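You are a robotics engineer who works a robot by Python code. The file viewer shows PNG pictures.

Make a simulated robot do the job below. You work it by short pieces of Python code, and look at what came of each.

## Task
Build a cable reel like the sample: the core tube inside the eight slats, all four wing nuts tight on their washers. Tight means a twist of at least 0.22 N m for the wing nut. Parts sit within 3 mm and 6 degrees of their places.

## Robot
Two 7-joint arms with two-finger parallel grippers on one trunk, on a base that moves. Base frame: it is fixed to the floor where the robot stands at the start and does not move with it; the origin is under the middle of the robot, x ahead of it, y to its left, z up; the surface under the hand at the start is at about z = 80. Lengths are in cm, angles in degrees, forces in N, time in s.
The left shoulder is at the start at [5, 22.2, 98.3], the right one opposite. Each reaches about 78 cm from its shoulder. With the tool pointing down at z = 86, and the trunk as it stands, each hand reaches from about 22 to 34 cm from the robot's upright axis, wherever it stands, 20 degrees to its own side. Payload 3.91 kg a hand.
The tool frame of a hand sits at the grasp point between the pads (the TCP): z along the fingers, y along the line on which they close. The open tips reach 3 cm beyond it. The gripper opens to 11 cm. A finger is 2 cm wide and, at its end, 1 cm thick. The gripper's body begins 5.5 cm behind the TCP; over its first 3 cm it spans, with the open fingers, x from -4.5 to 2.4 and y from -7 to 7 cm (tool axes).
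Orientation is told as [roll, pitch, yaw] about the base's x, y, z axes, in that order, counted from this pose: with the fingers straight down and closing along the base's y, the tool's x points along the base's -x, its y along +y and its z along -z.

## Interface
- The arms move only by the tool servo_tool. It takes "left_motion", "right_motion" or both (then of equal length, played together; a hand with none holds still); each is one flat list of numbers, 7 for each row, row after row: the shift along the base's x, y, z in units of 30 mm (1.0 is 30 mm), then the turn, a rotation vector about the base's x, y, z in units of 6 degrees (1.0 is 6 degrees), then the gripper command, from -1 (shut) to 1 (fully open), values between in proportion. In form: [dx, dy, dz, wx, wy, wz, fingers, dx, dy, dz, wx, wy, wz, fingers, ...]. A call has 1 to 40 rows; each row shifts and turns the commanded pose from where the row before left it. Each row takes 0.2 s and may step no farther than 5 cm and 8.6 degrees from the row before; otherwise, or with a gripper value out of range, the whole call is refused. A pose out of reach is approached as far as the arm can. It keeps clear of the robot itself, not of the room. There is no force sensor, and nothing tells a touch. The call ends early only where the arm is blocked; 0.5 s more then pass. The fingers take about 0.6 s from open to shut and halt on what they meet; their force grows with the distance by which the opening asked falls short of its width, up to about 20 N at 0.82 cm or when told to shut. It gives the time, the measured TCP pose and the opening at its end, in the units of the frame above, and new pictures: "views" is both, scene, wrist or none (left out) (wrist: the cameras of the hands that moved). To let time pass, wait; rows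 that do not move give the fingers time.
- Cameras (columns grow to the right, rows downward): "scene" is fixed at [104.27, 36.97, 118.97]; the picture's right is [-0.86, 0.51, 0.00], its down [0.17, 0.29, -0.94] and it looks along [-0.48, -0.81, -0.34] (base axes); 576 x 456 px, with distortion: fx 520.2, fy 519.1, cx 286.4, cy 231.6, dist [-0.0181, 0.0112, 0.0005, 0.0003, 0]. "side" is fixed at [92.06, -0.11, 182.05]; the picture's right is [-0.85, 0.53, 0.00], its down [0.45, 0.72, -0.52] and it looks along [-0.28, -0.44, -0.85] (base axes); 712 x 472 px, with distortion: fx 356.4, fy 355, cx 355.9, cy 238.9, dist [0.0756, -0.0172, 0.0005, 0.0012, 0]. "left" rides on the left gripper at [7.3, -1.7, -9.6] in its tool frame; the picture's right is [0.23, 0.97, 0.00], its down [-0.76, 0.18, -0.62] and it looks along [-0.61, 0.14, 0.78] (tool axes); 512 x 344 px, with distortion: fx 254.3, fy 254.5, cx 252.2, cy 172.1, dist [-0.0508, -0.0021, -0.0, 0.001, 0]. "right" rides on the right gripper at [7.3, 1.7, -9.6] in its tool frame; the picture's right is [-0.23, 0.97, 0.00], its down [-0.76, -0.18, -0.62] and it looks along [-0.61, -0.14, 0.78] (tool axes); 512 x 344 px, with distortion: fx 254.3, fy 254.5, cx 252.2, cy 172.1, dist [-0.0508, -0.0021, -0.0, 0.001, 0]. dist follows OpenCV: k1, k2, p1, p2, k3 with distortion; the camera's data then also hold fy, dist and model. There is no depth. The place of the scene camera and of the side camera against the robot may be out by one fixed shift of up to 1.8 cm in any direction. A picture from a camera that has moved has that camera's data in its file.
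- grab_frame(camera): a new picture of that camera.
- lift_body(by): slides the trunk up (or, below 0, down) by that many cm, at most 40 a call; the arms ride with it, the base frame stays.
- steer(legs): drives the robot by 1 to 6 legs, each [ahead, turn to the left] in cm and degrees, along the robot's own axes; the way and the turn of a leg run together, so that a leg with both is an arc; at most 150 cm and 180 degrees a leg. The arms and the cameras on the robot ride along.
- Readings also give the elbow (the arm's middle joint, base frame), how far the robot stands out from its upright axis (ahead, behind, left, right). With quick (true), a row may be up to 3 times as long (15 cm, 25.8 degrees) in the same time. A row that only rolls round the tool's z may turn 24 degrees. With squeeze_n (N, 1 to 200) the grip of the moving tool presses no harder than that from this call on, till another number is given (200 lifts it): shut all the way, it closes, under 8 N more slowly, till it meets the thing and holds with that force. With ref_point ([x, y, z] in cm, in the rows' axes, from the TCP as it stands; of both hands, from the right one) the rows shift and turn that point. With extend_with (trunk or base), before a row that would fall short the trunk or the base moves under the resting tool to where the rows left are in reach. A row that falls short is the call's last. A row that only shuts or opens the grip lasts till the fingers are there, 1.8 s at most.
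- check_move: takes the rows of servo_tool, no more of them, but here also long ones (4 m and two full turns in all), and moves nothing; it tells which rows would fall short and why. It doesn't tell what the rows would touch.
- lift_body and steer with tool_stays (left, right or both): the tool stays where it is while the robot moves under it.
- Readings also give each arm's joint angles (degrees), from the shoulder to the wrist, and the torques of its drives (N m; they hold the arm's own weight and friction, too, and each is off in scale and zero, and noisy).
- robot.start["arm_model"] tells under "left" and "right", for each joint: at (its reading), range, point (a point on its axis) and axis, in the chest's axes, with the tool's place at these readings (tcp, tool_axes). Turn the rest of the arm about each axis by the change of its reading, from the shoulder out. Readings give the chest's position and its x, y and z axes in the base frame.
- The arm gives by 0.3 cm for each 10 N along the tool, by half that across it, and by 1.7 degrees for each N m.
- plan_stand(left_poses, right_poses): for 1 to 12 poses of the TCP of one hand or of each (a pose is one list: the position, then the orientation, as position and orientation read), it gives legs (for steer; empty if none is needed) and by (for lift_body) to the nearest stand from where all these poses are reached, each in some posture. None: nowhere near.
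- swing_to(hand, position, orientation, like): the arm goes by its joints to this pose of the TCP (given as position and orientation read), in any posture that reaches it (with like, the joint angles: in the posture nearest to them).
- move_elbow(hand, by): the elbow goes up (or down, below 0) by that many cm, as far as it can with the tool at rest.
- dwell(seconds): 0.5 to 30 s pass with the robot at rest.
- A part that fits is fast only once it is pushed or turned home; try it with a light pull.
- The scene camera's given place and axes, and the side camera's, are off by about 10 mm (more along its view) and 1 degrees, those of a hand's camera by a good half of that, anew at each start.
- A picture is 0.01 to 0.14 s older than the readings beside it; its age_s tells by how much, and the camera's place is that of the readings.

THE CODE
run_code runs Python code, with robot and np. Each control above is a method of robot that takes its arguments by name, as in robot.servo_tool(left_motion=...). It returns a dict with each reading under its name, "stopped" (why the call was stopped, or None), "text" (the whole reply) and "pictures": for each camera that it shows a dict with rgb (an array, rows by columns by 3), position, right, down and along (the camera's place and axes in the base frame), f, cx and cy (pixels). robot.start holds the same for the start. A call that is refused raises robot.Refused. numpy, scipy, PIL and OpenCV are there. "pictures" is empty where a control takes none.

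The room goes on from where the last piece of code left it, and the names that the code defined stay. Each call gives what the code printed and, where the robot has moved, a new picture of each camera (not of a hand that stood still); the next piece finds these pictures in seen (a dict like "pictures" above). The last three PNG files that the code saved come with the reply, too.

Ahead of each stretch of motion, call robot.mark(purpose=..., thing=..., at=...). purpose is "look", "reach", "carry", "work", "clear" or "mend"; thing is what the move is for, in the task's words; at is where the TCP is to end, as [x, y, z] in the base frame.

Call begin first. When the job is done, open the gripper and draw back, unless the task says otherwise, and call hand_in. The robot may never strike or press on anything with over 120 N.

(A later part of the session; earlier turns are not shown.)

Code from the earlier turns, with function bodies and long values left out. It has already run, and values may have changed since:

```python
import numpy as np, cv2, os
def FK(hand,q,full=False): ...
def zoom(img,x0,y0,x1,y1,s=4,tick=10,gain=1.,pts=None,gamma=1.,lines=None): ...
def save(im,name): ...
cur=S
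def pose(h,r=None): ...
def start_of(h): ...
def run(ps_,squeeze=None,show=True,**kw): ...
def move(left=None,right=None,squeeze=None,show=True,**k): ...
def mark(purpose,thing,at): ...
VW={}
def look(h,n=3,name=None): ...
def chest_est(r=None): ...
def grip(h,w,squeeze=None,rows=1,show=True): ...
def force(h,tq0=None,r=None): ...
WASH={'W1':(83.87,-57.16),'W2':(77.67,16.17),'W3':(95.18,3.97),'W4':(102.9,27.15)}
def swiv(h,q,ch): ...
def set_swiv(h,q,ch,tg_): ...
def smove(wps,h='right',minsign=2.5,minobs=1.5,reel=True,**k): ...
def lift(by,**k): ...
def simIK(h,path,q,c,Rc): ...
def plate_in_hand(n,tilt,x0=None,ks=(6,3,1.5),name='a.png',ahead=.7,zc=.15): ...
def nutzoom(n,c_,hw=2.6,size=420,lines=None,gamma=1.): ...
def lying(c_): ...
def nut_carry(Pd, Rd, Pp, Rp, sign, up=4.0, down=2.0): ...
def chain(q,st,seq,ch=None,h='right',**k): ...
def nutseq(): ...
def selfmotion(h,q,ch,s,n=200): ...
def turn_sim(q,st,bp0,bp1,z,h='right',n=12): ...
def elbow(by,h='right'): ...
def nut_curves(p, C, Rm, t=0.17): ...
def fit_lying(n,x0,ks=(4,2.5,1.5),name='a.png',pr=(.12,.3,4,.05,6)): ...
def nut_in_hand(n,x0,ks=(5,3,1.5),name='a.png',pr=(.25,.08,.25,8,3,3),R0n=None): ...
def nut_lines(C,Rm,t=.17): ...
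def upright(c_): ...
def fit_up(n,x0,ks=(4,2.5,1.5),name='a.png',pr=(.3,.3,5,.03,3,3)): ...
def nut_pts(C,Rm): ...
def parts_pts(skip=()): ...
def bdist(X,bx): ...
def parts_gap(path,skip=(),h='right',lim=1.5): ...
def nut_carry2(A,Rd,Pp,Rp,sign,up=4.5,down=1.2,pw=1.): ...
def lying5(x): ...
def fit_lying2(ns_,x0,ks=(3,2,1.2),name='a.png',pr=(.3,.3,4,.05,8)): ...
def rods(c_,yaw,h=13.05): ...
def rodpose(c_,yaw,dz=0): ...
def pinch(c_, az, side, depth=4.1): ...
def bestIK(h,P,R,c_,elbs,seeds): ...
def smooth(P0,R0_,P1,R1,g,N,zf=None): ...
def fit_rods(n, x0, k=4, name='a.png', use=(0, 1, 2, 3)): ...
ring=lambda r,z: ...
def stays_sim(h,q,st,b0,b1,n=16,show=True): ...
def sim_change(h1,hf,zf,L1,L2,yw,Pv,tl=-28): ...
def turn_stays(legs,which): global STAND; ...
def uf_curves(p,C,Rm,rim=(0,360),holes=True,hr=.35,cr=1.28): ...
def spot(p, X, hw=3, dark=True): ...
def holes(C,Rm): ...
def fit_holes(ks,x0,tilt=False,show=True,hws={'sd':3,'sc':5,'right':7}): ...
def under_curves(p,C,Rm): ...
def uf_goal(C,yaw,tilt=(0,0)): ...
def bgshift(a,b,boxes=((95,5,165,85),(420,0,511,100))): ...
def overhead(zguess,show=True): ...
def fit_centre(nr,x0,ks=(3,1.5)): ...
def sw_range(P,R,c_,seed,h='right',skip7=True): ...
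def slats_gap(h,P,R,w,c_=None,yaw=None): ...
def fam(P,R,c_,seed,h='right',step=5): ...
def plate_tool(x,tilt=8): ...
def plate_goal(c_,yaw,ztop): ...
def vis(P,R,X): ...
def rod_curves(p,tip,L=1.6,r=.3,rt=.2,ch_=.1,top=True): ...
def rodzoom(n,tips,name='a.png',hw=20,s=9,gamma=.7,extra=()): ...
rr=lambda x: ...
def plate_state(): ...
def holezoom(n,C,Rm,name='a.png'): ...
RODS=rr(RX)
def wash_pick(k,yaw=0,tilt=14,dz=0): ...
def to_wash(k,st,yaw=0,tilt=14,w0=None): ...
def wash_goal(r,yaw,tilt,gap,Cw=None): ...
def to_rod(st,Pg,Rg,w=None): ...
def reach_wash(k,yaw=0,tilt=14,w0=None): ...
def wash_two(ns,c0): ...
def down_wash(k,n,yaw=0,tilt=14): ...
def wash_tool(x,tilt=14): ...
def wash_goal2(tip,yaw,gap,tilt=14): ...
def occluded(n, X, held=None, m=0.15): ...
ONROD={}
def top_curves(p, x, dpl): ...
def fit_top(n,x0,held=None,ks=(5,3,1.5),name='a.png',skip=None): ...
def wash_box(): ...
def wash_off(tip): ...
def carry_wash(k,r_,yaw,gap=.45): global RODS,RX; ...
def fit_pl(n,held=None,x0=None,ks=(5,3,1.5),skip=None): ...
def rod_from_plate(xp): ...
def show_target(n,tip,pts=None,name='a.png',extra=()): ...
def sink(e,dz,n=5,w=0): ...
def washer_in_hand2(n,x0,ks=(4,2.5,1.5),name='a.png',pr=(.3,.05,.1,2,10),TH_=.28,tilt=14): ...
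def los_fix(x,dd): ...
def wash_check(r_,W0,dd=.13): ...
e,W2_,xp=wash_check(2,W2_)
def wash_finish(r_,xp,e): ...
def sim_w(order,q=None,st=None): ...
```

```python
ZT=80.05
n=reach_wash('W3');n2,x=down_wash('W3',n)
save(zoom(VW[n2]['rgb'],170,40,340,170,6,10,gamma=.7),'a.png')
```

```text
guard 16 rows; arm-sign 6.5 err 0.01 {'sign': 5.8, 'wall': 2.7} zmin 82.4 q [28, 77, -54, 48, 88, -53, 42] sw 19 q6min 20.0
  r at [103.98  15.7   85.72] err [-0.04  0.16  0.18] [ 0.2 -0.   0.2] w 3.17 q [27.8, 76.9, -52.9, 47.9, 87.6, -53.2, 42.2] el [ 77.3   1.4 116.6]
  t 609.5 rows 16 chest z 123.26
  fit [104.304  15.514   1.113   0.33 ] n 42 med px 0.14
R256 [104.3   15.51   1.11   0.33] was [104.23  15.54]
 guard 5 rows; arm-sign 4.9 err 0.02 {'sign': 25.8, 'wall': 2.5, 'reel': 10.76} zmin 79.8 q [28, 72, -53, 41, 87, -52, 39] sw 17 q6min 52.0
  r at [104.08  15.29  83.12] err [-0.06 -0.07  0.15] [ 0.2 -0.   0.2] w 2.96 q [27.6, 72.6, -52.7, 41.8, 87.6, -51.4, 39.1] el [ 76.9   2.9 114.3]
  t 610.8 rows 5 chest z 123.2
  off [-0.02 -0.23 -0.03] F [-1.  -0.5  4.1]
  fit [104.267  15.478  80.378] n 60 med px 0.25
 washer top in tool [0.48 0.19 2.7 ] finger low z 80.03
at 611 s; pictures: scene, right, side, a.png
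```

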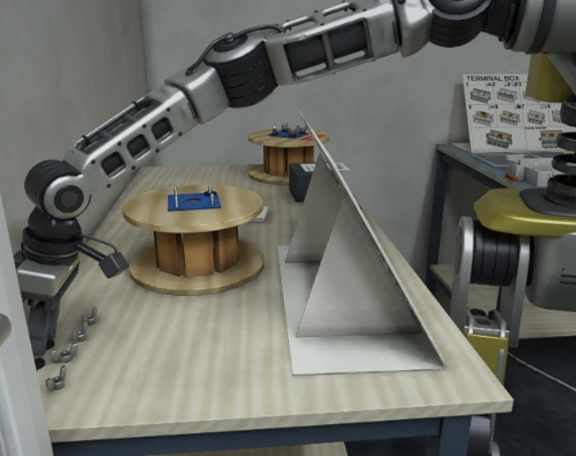

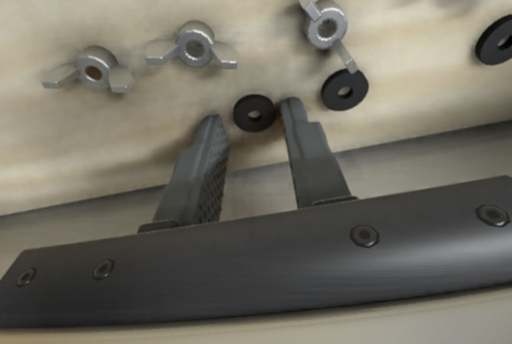

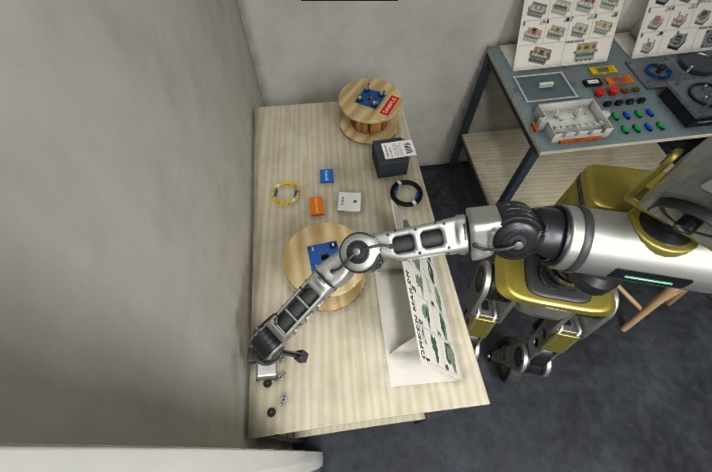

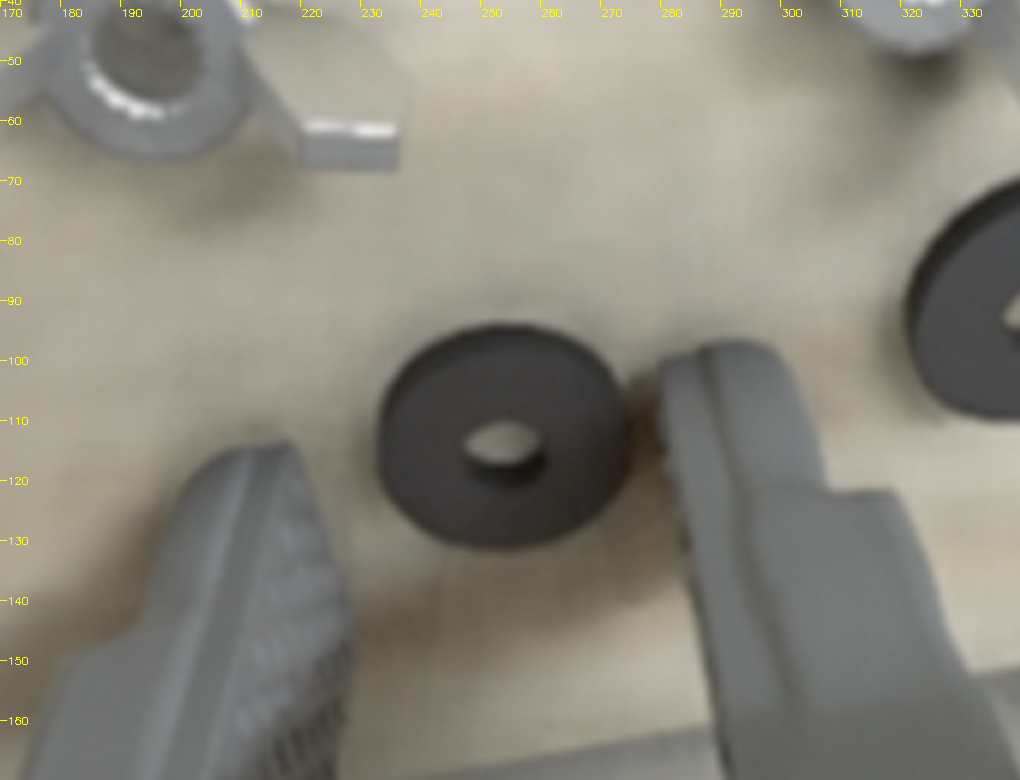

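```python
def carry_wash(k,r_,yaw,gap=.4):
    w=grip('right',0);assert 1.85<w<2.2
    mark('carry','washer',wash_goal2(RODS[r_],yaw,-1.8)[0]);WASH.pop(k,None)
    Pg,Rg=wash_goal2(RODS[r_],yaw,gap);Pg=Pg+[.1,0,0];smove(to_rod(start_of('right'),Pg,Rg),minobs=.2,v=3.2)
    return wash_check(r_,[.4,0,2.66,0,0])
CW=np.array([.33,0,2.78]);PX=np.array([85.7,-9.5,92.4,6.62])
e,W2_,xp=carry_wash('W3',1,-45)
```

```text
grip right 1.95 t 611.4 err [-0.1  -0.08  0.16]
 guard 18 rows; arm-sign 5.2 err 0.02 {'sign': 5.9, 'wall': 2.5, 'reel': 0.45} zmin 80.2 q [15, 136, -92, 121, 95, -19, 106] sw 76 q6min 19.0
  r at [81.97 -6.63 97.61] err [-0.24 -0.04 -0.05] [0.1 0.1 0. ] w 1.95 q [18.5, 136.9, -93.3, 121.3, 93.2, -21.6, 106.8] el [ 67.4  -7.4 142.5]
  t 615.3 rows 18 chest z 122.99
  fit [85.641 -9.456 92.318  6.478] n 33 med px 0.07
  fit [ 0.48  -0.006  2.624  1.434  1.463] n 43 med px 0.19
R258 washer-tip [-0.16  0.01  0.43] ahead -0.12 left -0.11 normal [ 0.036 -0.002  0.999]
at 615 s; pictures: scene, right, side, b.png, a.png
```

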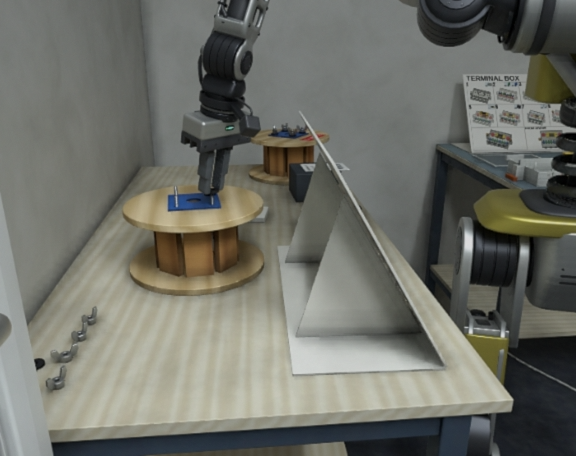

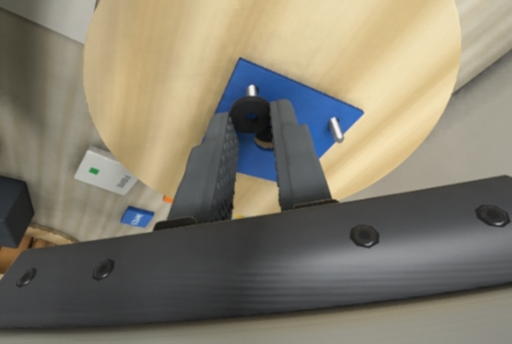

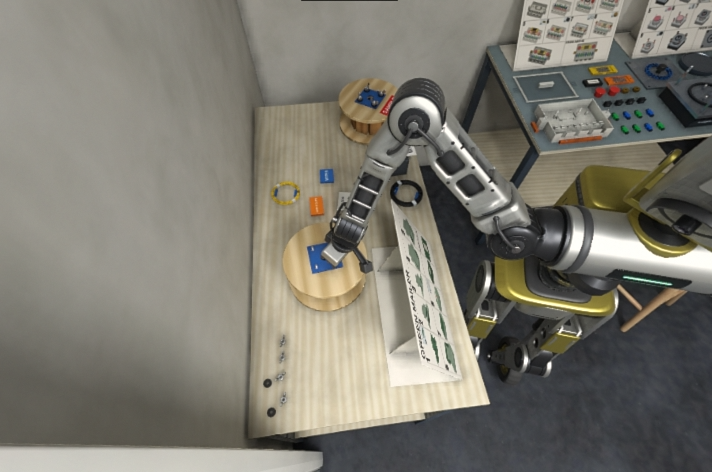

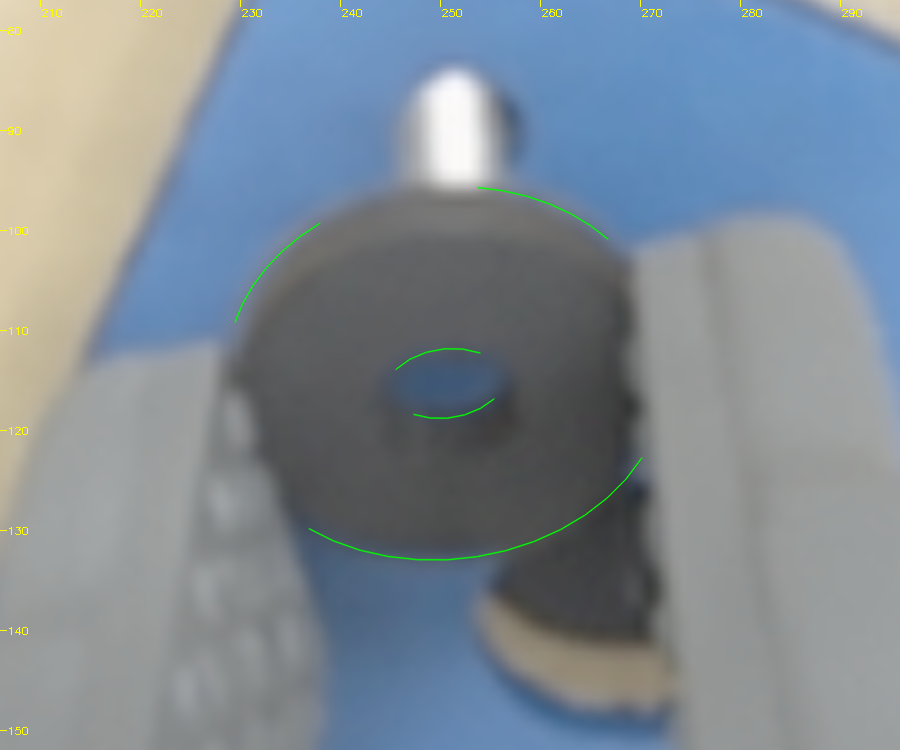

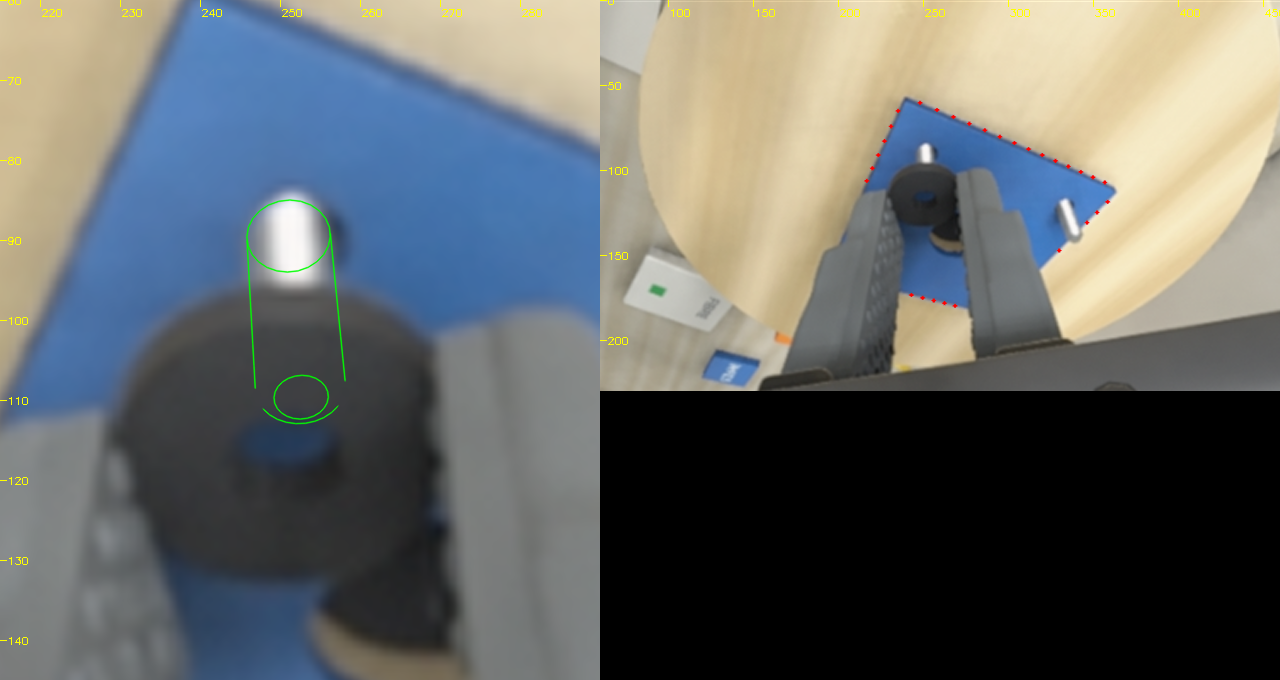

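```python
sink(e*.45,.33,n=2);e,W2_,xp=wash_check(1,W2_)
if np.linalg.norm(e[:2])<.09:
    sink(e*.5,e[2]+.45,n=4);e,W2_,xp=wash_check(1,W2_)
```

```text
r at [82.12 -6.59 97.34] err [-0.16  0.01  0.01] [-0.   0.   0.1] w 1.95 q [18.2, 136.2, -93.2, 120.9, 92.4, -21.4, 107.7] el [ 67.8  -7.1 141.9]
  t 616.2 rows 2 chest z 122.99
 F [ 0.8 -0.5 -1.4]
  fit [85.675 -9.504 92.379  6.493] n 31 med px 0.07
  fit [ 0.484  0.018  2.584 -3.449 -1.144] n 33 med px 0.14
R259 washer-tip [-0.    0.13  0.13] ahead -0.09 left 0.09 normal [-0.055 -0.027  0.998]
at 616 s; pictures: scene, right, side, b.png, a.png
```

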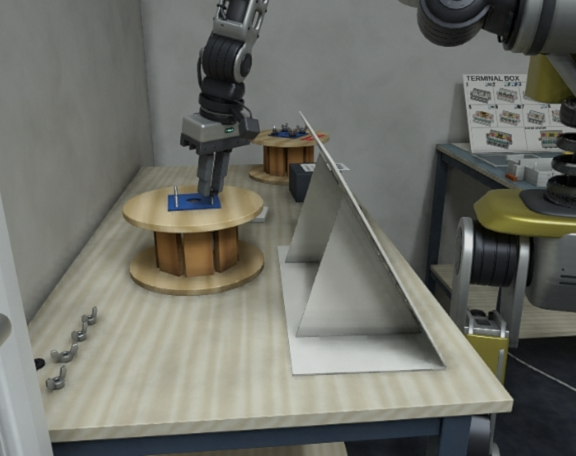

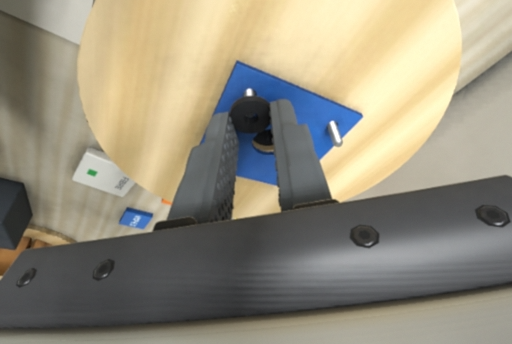

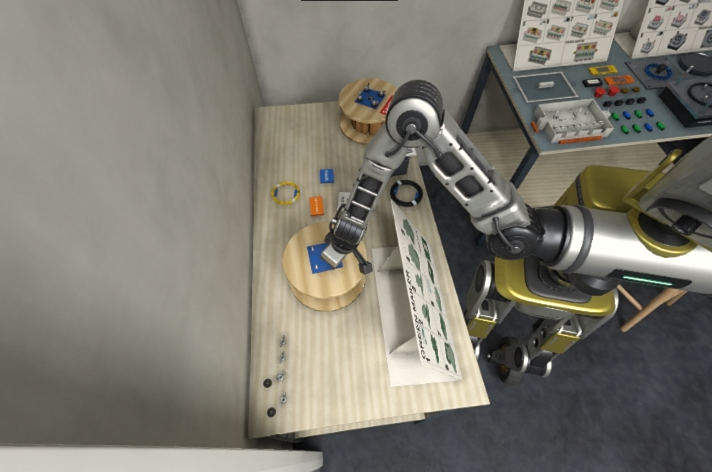

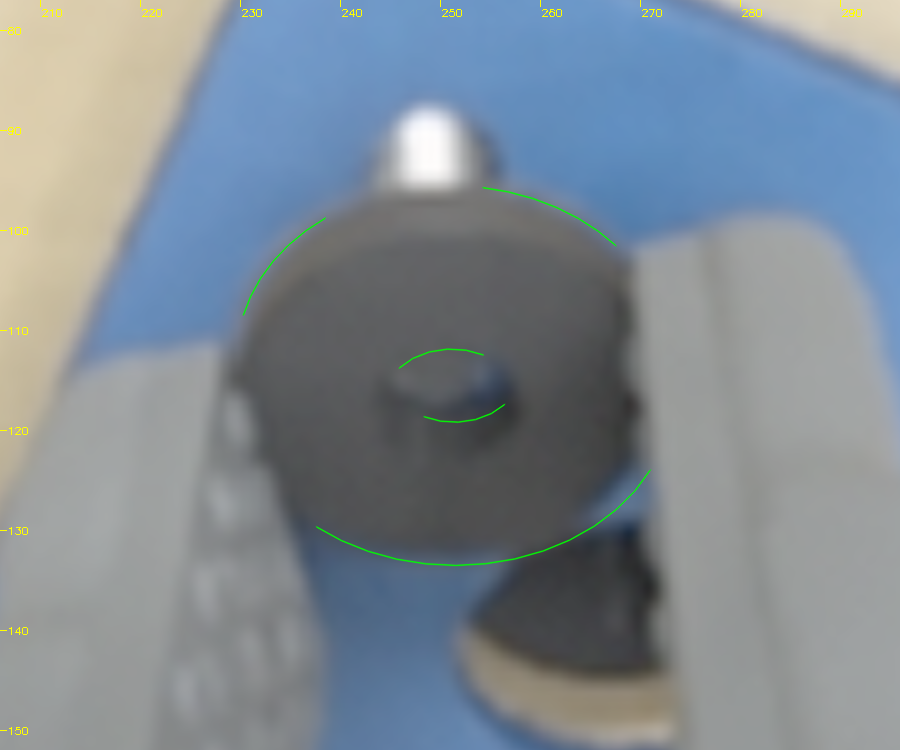

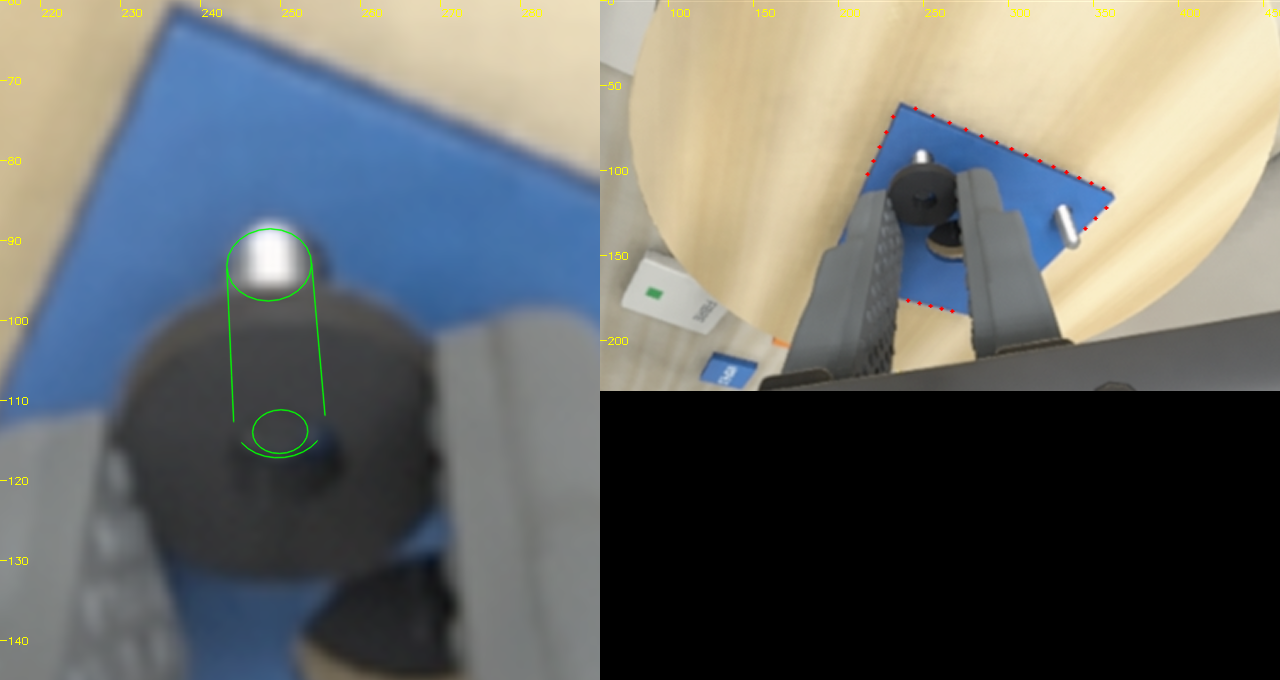

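```python
W2_=np.array([.48,-.006,2.624,1.,1.])
sink(np.array([0,.07]),.55,n=4);e,W2_,xp=wash_check(1,W2_)
```

```text
r at [82.14 -6.67 96.79] err [-0.14 -0.01  0.02] [-0.  -0.   0.1] w 1.95 q [17.8, 135.1, -93.6, 120.5, 90.6, -20.6, 109.6] el [ 67.9  -7.  141.7]
  t 617.3 rows 4 chest z 122.99
 F [-0.6  0.8  1.1]
  fit [85.681 -9.485 92.4    6.445] n 32 med px 0.07
  fit [0.486 0.006 2.593 0.593 1.105] n 40 med px 0.13
R260 washer-tip [-0.02  0.01 -0.44] ahead -0.02 left -0.01 normal [ 0.021 -0.006  1.   ]
at 617 s; pictures: scene, right, side, b.png, a.png
```

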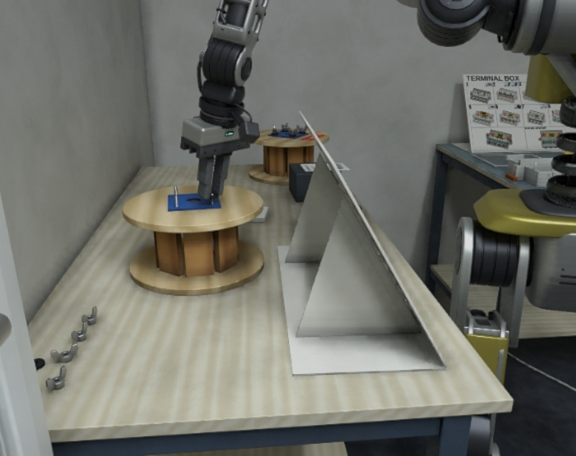

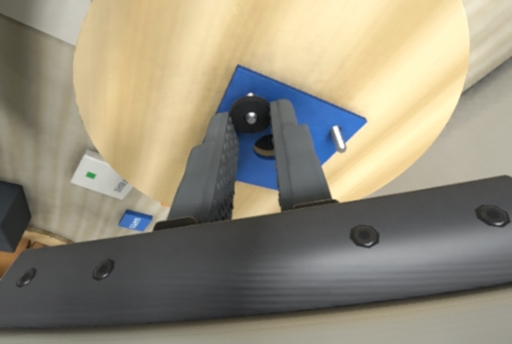

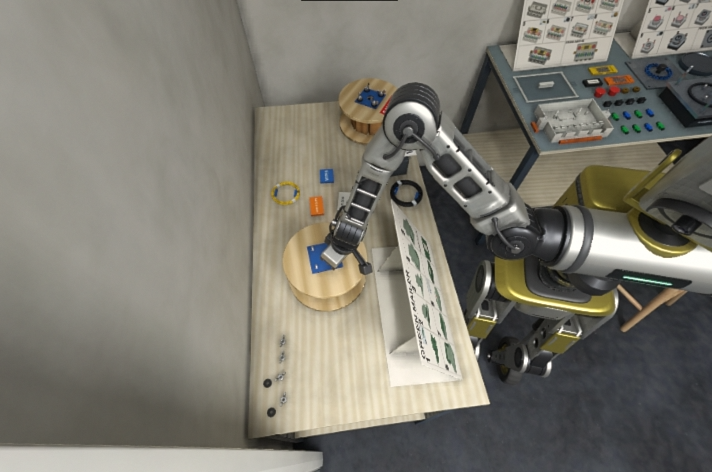

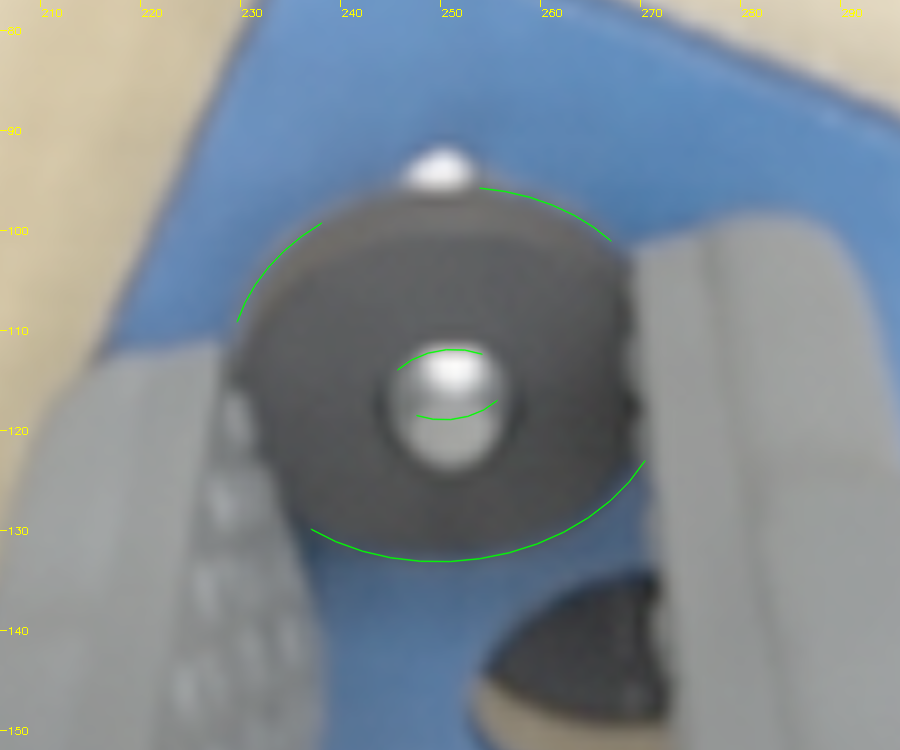

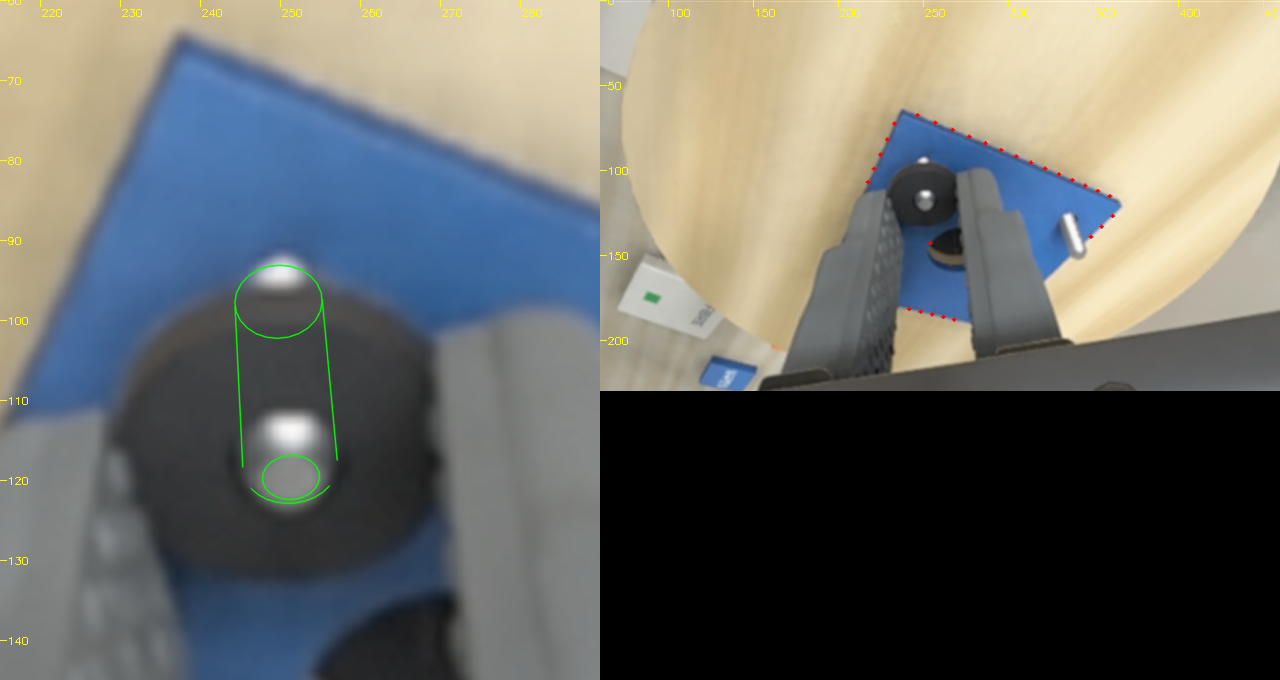

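```python
n=wash_finish(1,xp,e)
ch=chest_est()
for sw in(50,38):
    q0=set_swiv('right',cur['right_joint angles'],ch,sw);print('== sw',swiv('right',q0,ch),q0.round(),'elbow',(FK('right',q0,True)[2]@ch[1].T+ch[0])[3].round(1))
    sim_w([('W4',0,0,0),('W2',3,0,0)],q0)
```

```text
finger over plate 1.3 dz 1.22
  r at [82.18 -6.74 95.53] err [-0.11 -0.07 -0.02] [ 0.1 -0.   0.1] w 1.95 q [17.2, 132.7, -94.3, 119.6, 86.5, -19.3, 113.9] el [ 68.9  -6.8 141.2]
  t 618.6 rows 4 chest z 122.99
 F [ 2.6 -1.6 -5.1]
  grip right 3.16 t 619.1 err [-0.18 -0.07 -0.02]
== sw 50 [  48.  136. -103.  120.   79.  -41.  109.] elbow [ 65.  -15.6 136.2]
W4 18 arm-sign 4.1 err 0.02 {'sign': 5.8, 'wall': 3.8} reel 0.0 zmin 82.4 q [51, 60, -62, 32, 75, -61, 45] sw 2 maxstep 10.0
down 3 arm-sign 2.8 err 0.02 {'sign': 24.8, 'wall': 3.8} reel 20.29 zmin 80.0 q [51, 55, -62, 23, 76, -58, 40] sw 0 maxstep 5.0
   gaps {}
rod0 19 arm-sign 3.1 err 0.02 {'sign': 7.7, 'wall': 3.8} reel 0.0 zmin 80.5 q [50, 133, -104, 108, 95, -31, 46] sw 49 maxstep 10.0
W2 15 arm-sign 5.9 err 0.01 {'sign': 7.7, 'wall': 2.8} reel 0.0 zmin 82.4 q [44, 72, -67, 43, 86, -55, 44] sw 16 maxstep 8.0
down 3 arm-sign 4.6 err 0.02 {'sign': 25.6, 'wall': 2.7} reel 14.43 zmin 80.0 q [43, 68, -67, 37, 87, -53, 41] sw 16 maxstep 3.0
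   gaps {}
rod3 19 arm-sign 4.9 err 0.02 {'sign': 8.5, 'wall': 2.8} reel 0.0 zmin 80.5 q [56, 137, -111, 100, 105, -31, 28] sw 49 maxstep 8.0
== sw 38 [  61.  139. -106.  120.   75.  -51.  105.] elbow [ 63.  -18.6 132.8]
W4 18 arm-sign 5.0 err 0.02 {'sign': 5.8, 'wall': 3.8} reel 0.0 zmin 82.4 q [57, 61, -77, 32, 85, -58, 46] sw 12 maxstep 10.0
down 3 arm-sign 3.4 err 0.02 {'sign': 24.8, 'wall': 3.8} reel 20.29 zmin 80.0 q [55, 55, -76, 23, 87, -55, 41] sw 12 maxstep 5.0
   gaps {}
rod0 19 arm-sign 3.8 err 0.02 {'sign': 7.7, 'wall': 3.8} reel 0.0 zmin 80.5 q [63, 136, -106, 108, 87, -41, 47] sw 38 maxstep 10.0
W2 15 arm-sign 6.7 err 0.01 {'sign': 7.7, 'wall': 2.8} reel 0.0 zmin 82.4 q [53, 72, -84, 43, 94, -52, 44] sw 24 maxstep 8.0
down 3 arm-sign 5.5 err 0.02 {'sign': 25.6, 'wall': 2.7} reel 14.43 zmin 80.0 q [50, 68, -83, 37, 97, -50, 41] sw 26 maxstep 3.0
   gaps {}
rod3 19 arm-sign 5.7 err 0.02 {'sign': 8.5, 'wall': 2.8} reel 0.0 zmin 80.5 q [67, 140, -110, 100, 95, -41, 30] sw 37 maxstep 8.0
at 619 s; pictures: scene, right, side, a.png
```

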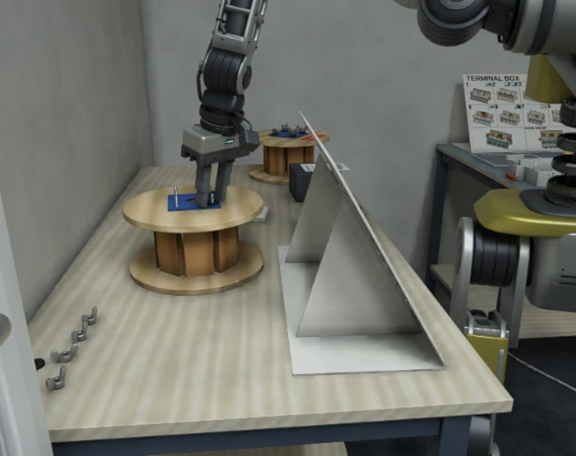

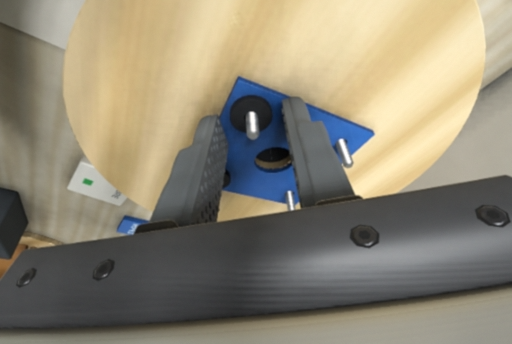

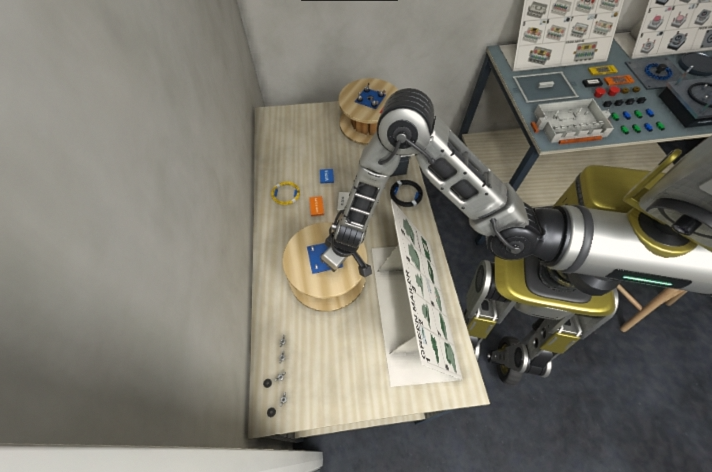

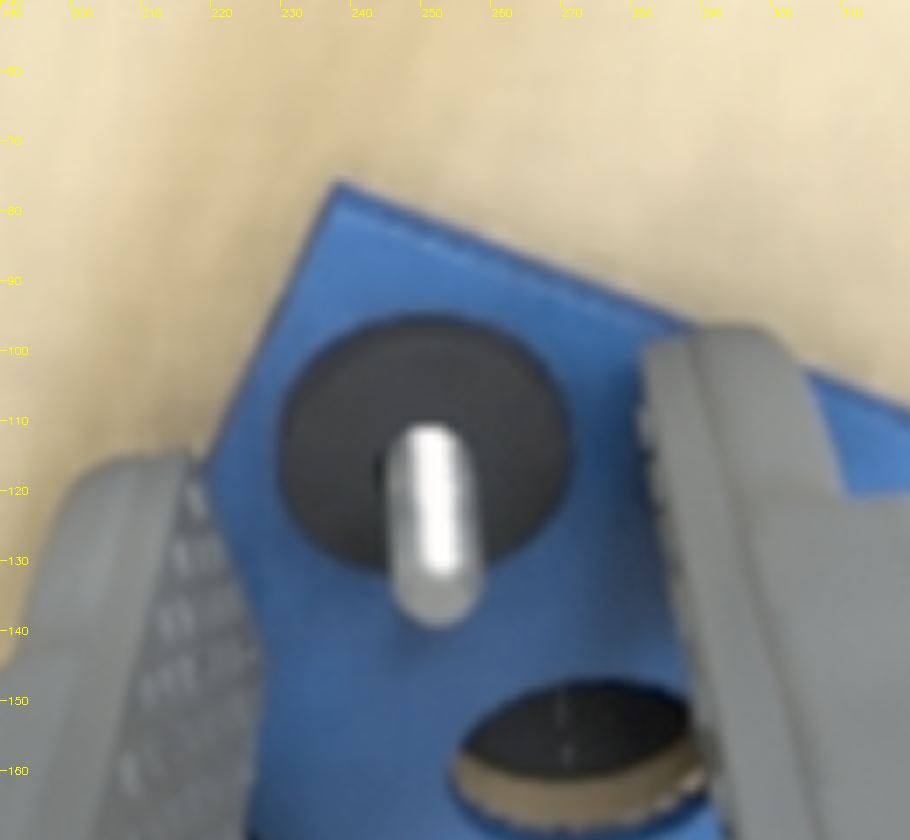

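```python
Pc,Rc=start_of('right');move(right=[(np.r_[Pc[:2],98.6],Rc,3.2)],v=2)
mark('reach','washer',wash_pick('W4')[0]);elbow(-9)
def to_wash(k,st,yaw=0,tilt=14,w0=None):
    Pd,Rd=wash_pick(k,yaw,tilt);P0,R0=st
    return ([(np.r_[P0[:2],98.2],R0,w0,.7)] if P0[2]<98 else [])+[(np.r_[P0[:2]+(Pd[:2]-P0[:2])*.15,99.],R0,None),(np.r_[P0[:2]+(Pd[:2]-P0[:2])*.8,97.],Rd,3.2),(Pd+[-.3,-.3,8],Rd,3.2),(Pd+[0,0,2.4],Rd,3.2,.7)]
n=reach_wash('W4')
```

```text
r at [82.14 -6.71 98.49] err [-0.15 -0.04 -0.11] [0. 0. 0.] w 3.16 q [19.3, 138.5, -92.9, 121.3, 96.6, -22.9, 103.0] el [ 66.8  -7.6 143. ]
  t 620.4 rows 4 chest z 122.99
elbow [ 61.7 -19.  133.9] [60.0, 142.2, -100.4, 121.3, 80.1, -54.9, 101.6] sw 36 None t 621.9
 guard 17 rows; arm-sign 5.0 err 0.02 {'sign': 6.5, 'wall': 3.8} zmin 82.4 q [57, 61, -78, 32, 85, -58, 45] sw 12 q6min 56.0
  r at [102.84  26.91  85.58] err [-0.05 -0.07  0.04] [ 0.1 -0.3 -0. ] w 3.16 q [56.3, 61.5, -77.0, 33.6, 84.7, -57.2, 46.5] el [ 76.7  11.  114.9]
  t 625.9 rows 17 chest z 123.23
  fit [102.988  26.967   1.108   0.33 ] n 42 med px 0.14
R262 [102.99  26.97   1.11   0.33] was [103.1   26.98]
at 626 s; pictures: scene, right, side, a.png
```

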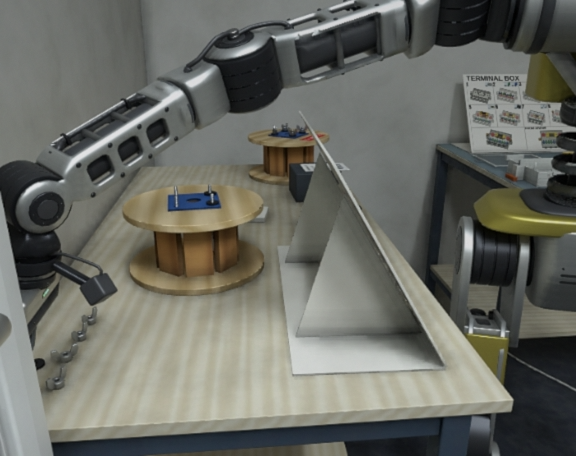

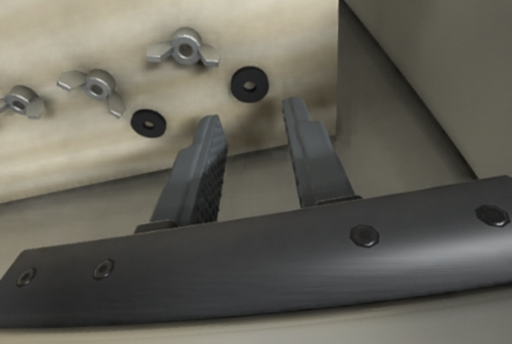

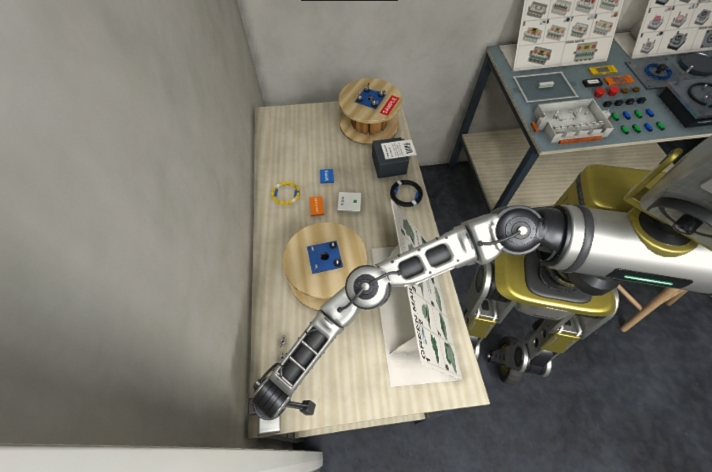

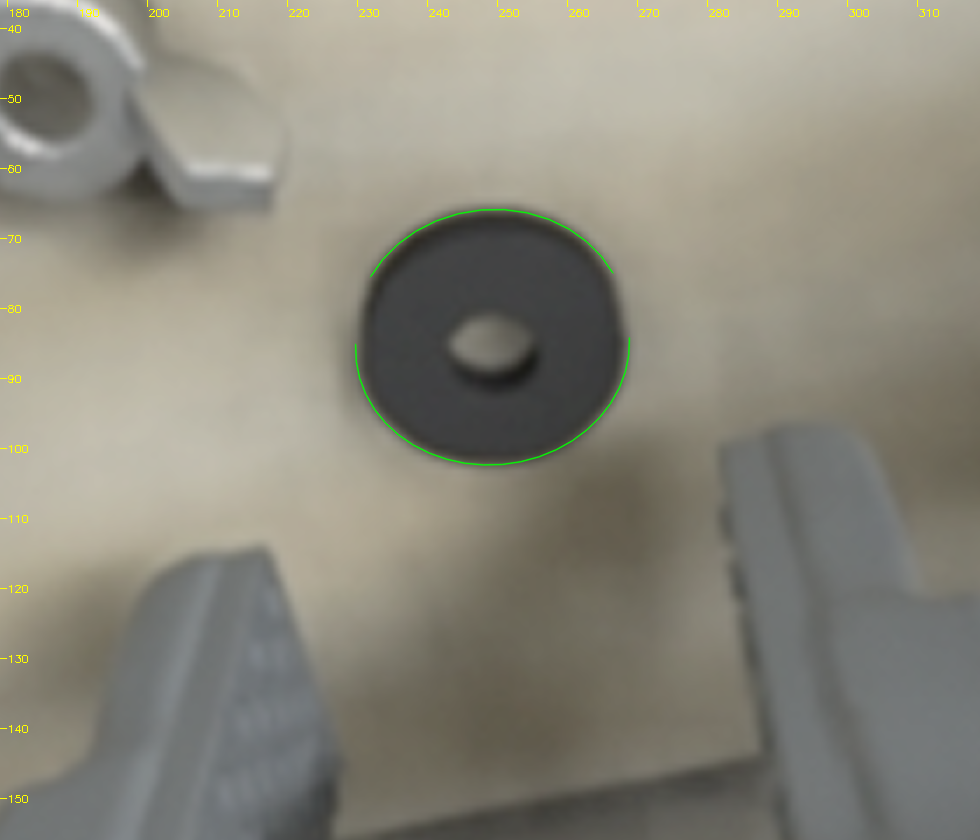

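```python
print(parts_gap([(*wash_pick('W4',dz=d),3.2) for d in(0,1,2)],skip=('W4',),lim=3))
n2,x=down_wash('W4',n)
save(zoom(VW[n2]['rgb'],170,40,340,170,6,10,gamma=.7),'a.png')
```

```text
{'N4u': 1.65}
 guard 5 rows; arm-sign 3.3 err 0.01 {'sign': 24.7, 'wall': 3.8, 'reel': 20.37} zmin 79.9 q [55, 54, -76, 21, 87, -56, 39] sw 11 q6min 56.0
  r at [102.75  27.13  83.18] err [-0.08  0.1   0.07] [-0.1 -0.  -0.1] w 2.96 q [55.2, 54.3, -75.2, 21.1, 86.7, -55.9, 39.8] el [ 75.4  13.2 113. ]
  t 627.4 rows 5 chest z 123.23
  off [-0.03  0.17  0.03] F [-0.6  0.2  0.3]
  fit [103.041  26.947  80.243] n 60 med px 0.16
 washer top in tool [ 0.42 -0.17  2.92] finger low z 80.09
at 627 s; pictures: scene, right, side, a.png
```

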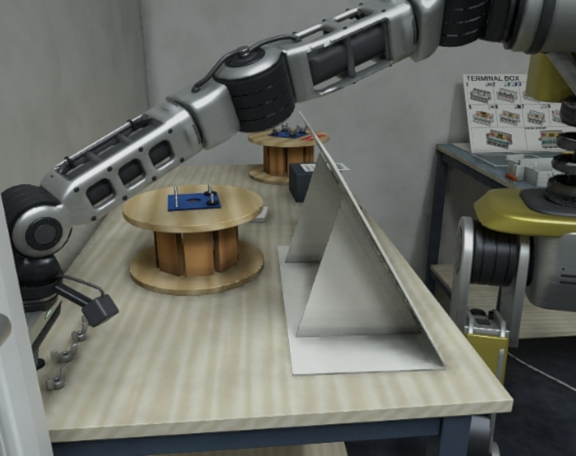

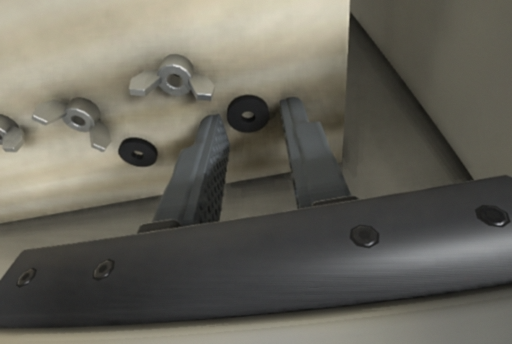

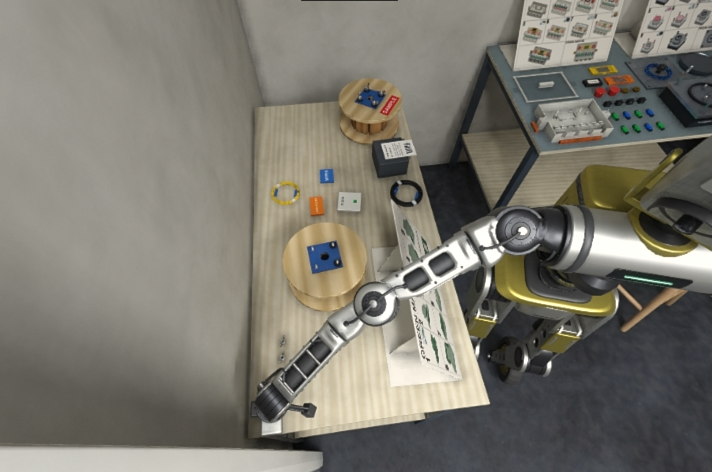

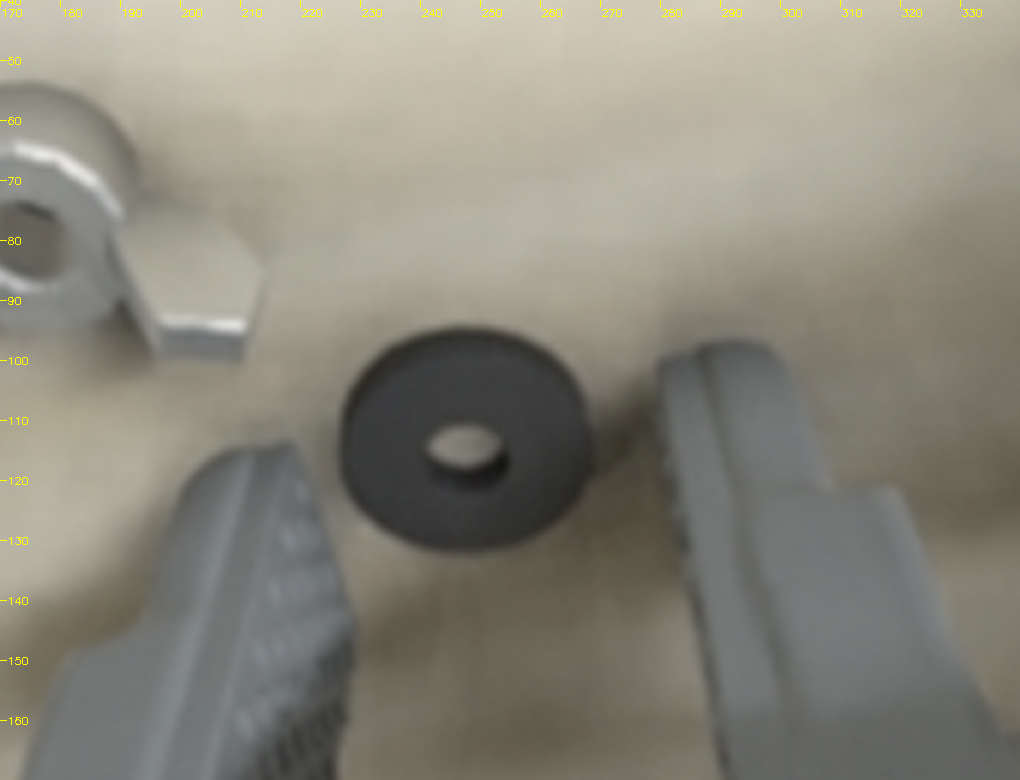

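```python
tq0=np.array(cur['right_joint torques']);Pc,Rc=start_of('right');run({'right':[(Pc+[0,-.08,-.14],Rc,2.6)]});print(force('right',tq0)[0])
CW=np.array([.4,0,2.76])
e,W2_,xp=carry_wash('W4',0,0)
```

```text
r at [102.85  27.    83.09] err [0.02 0.04 0.12] [ 0.1  0.1 -0.1] w 2.58 q [55.1, 54.1, -74.9, 20.3, 87.1, -55.8, 38.9] el [ 75.3  13.6 112.6]
  t 628.4 rows 1 chest z 123.24
[-1.9 -0.1  2.6]
  grip right 1.97 t 629.0 err [-0.03  0.14  0.2 ]
 guard 20 rows; arm-sign 3.6 err 0.02 {'sign': 8.0, 'wall': 3.8, 'reel': 0.45} zmin 80.2 q [61, 138, -103, 108, 91, -43, 44] sw 37 q6min 43.0
  r at [88.01 -6.12 97.68] err [-0.07  0.02  0.03] [-0.   0.1  0.1] w 1.97 q [62.7, 138.0, -102.7, 108.6, 89.7, -44.1, 44.5] el [ 63.1 -18.7 132.4]
  t 633.3 rows 20 chest z 123.25
  fit [85.728 -9.394 92.291  6.412] n 44 med px 0.13
  fit [ 0.511 -0.008  2.67   0.329  0.653] n 43 med px 0.09
R264 washer-tip [-0.03 -0.08  0.48] ahead -0.03 left -0.08 normal [0.012 0.006 1.   ]
at 633 s; pictures: scene, right, side, b.png, a.png
```

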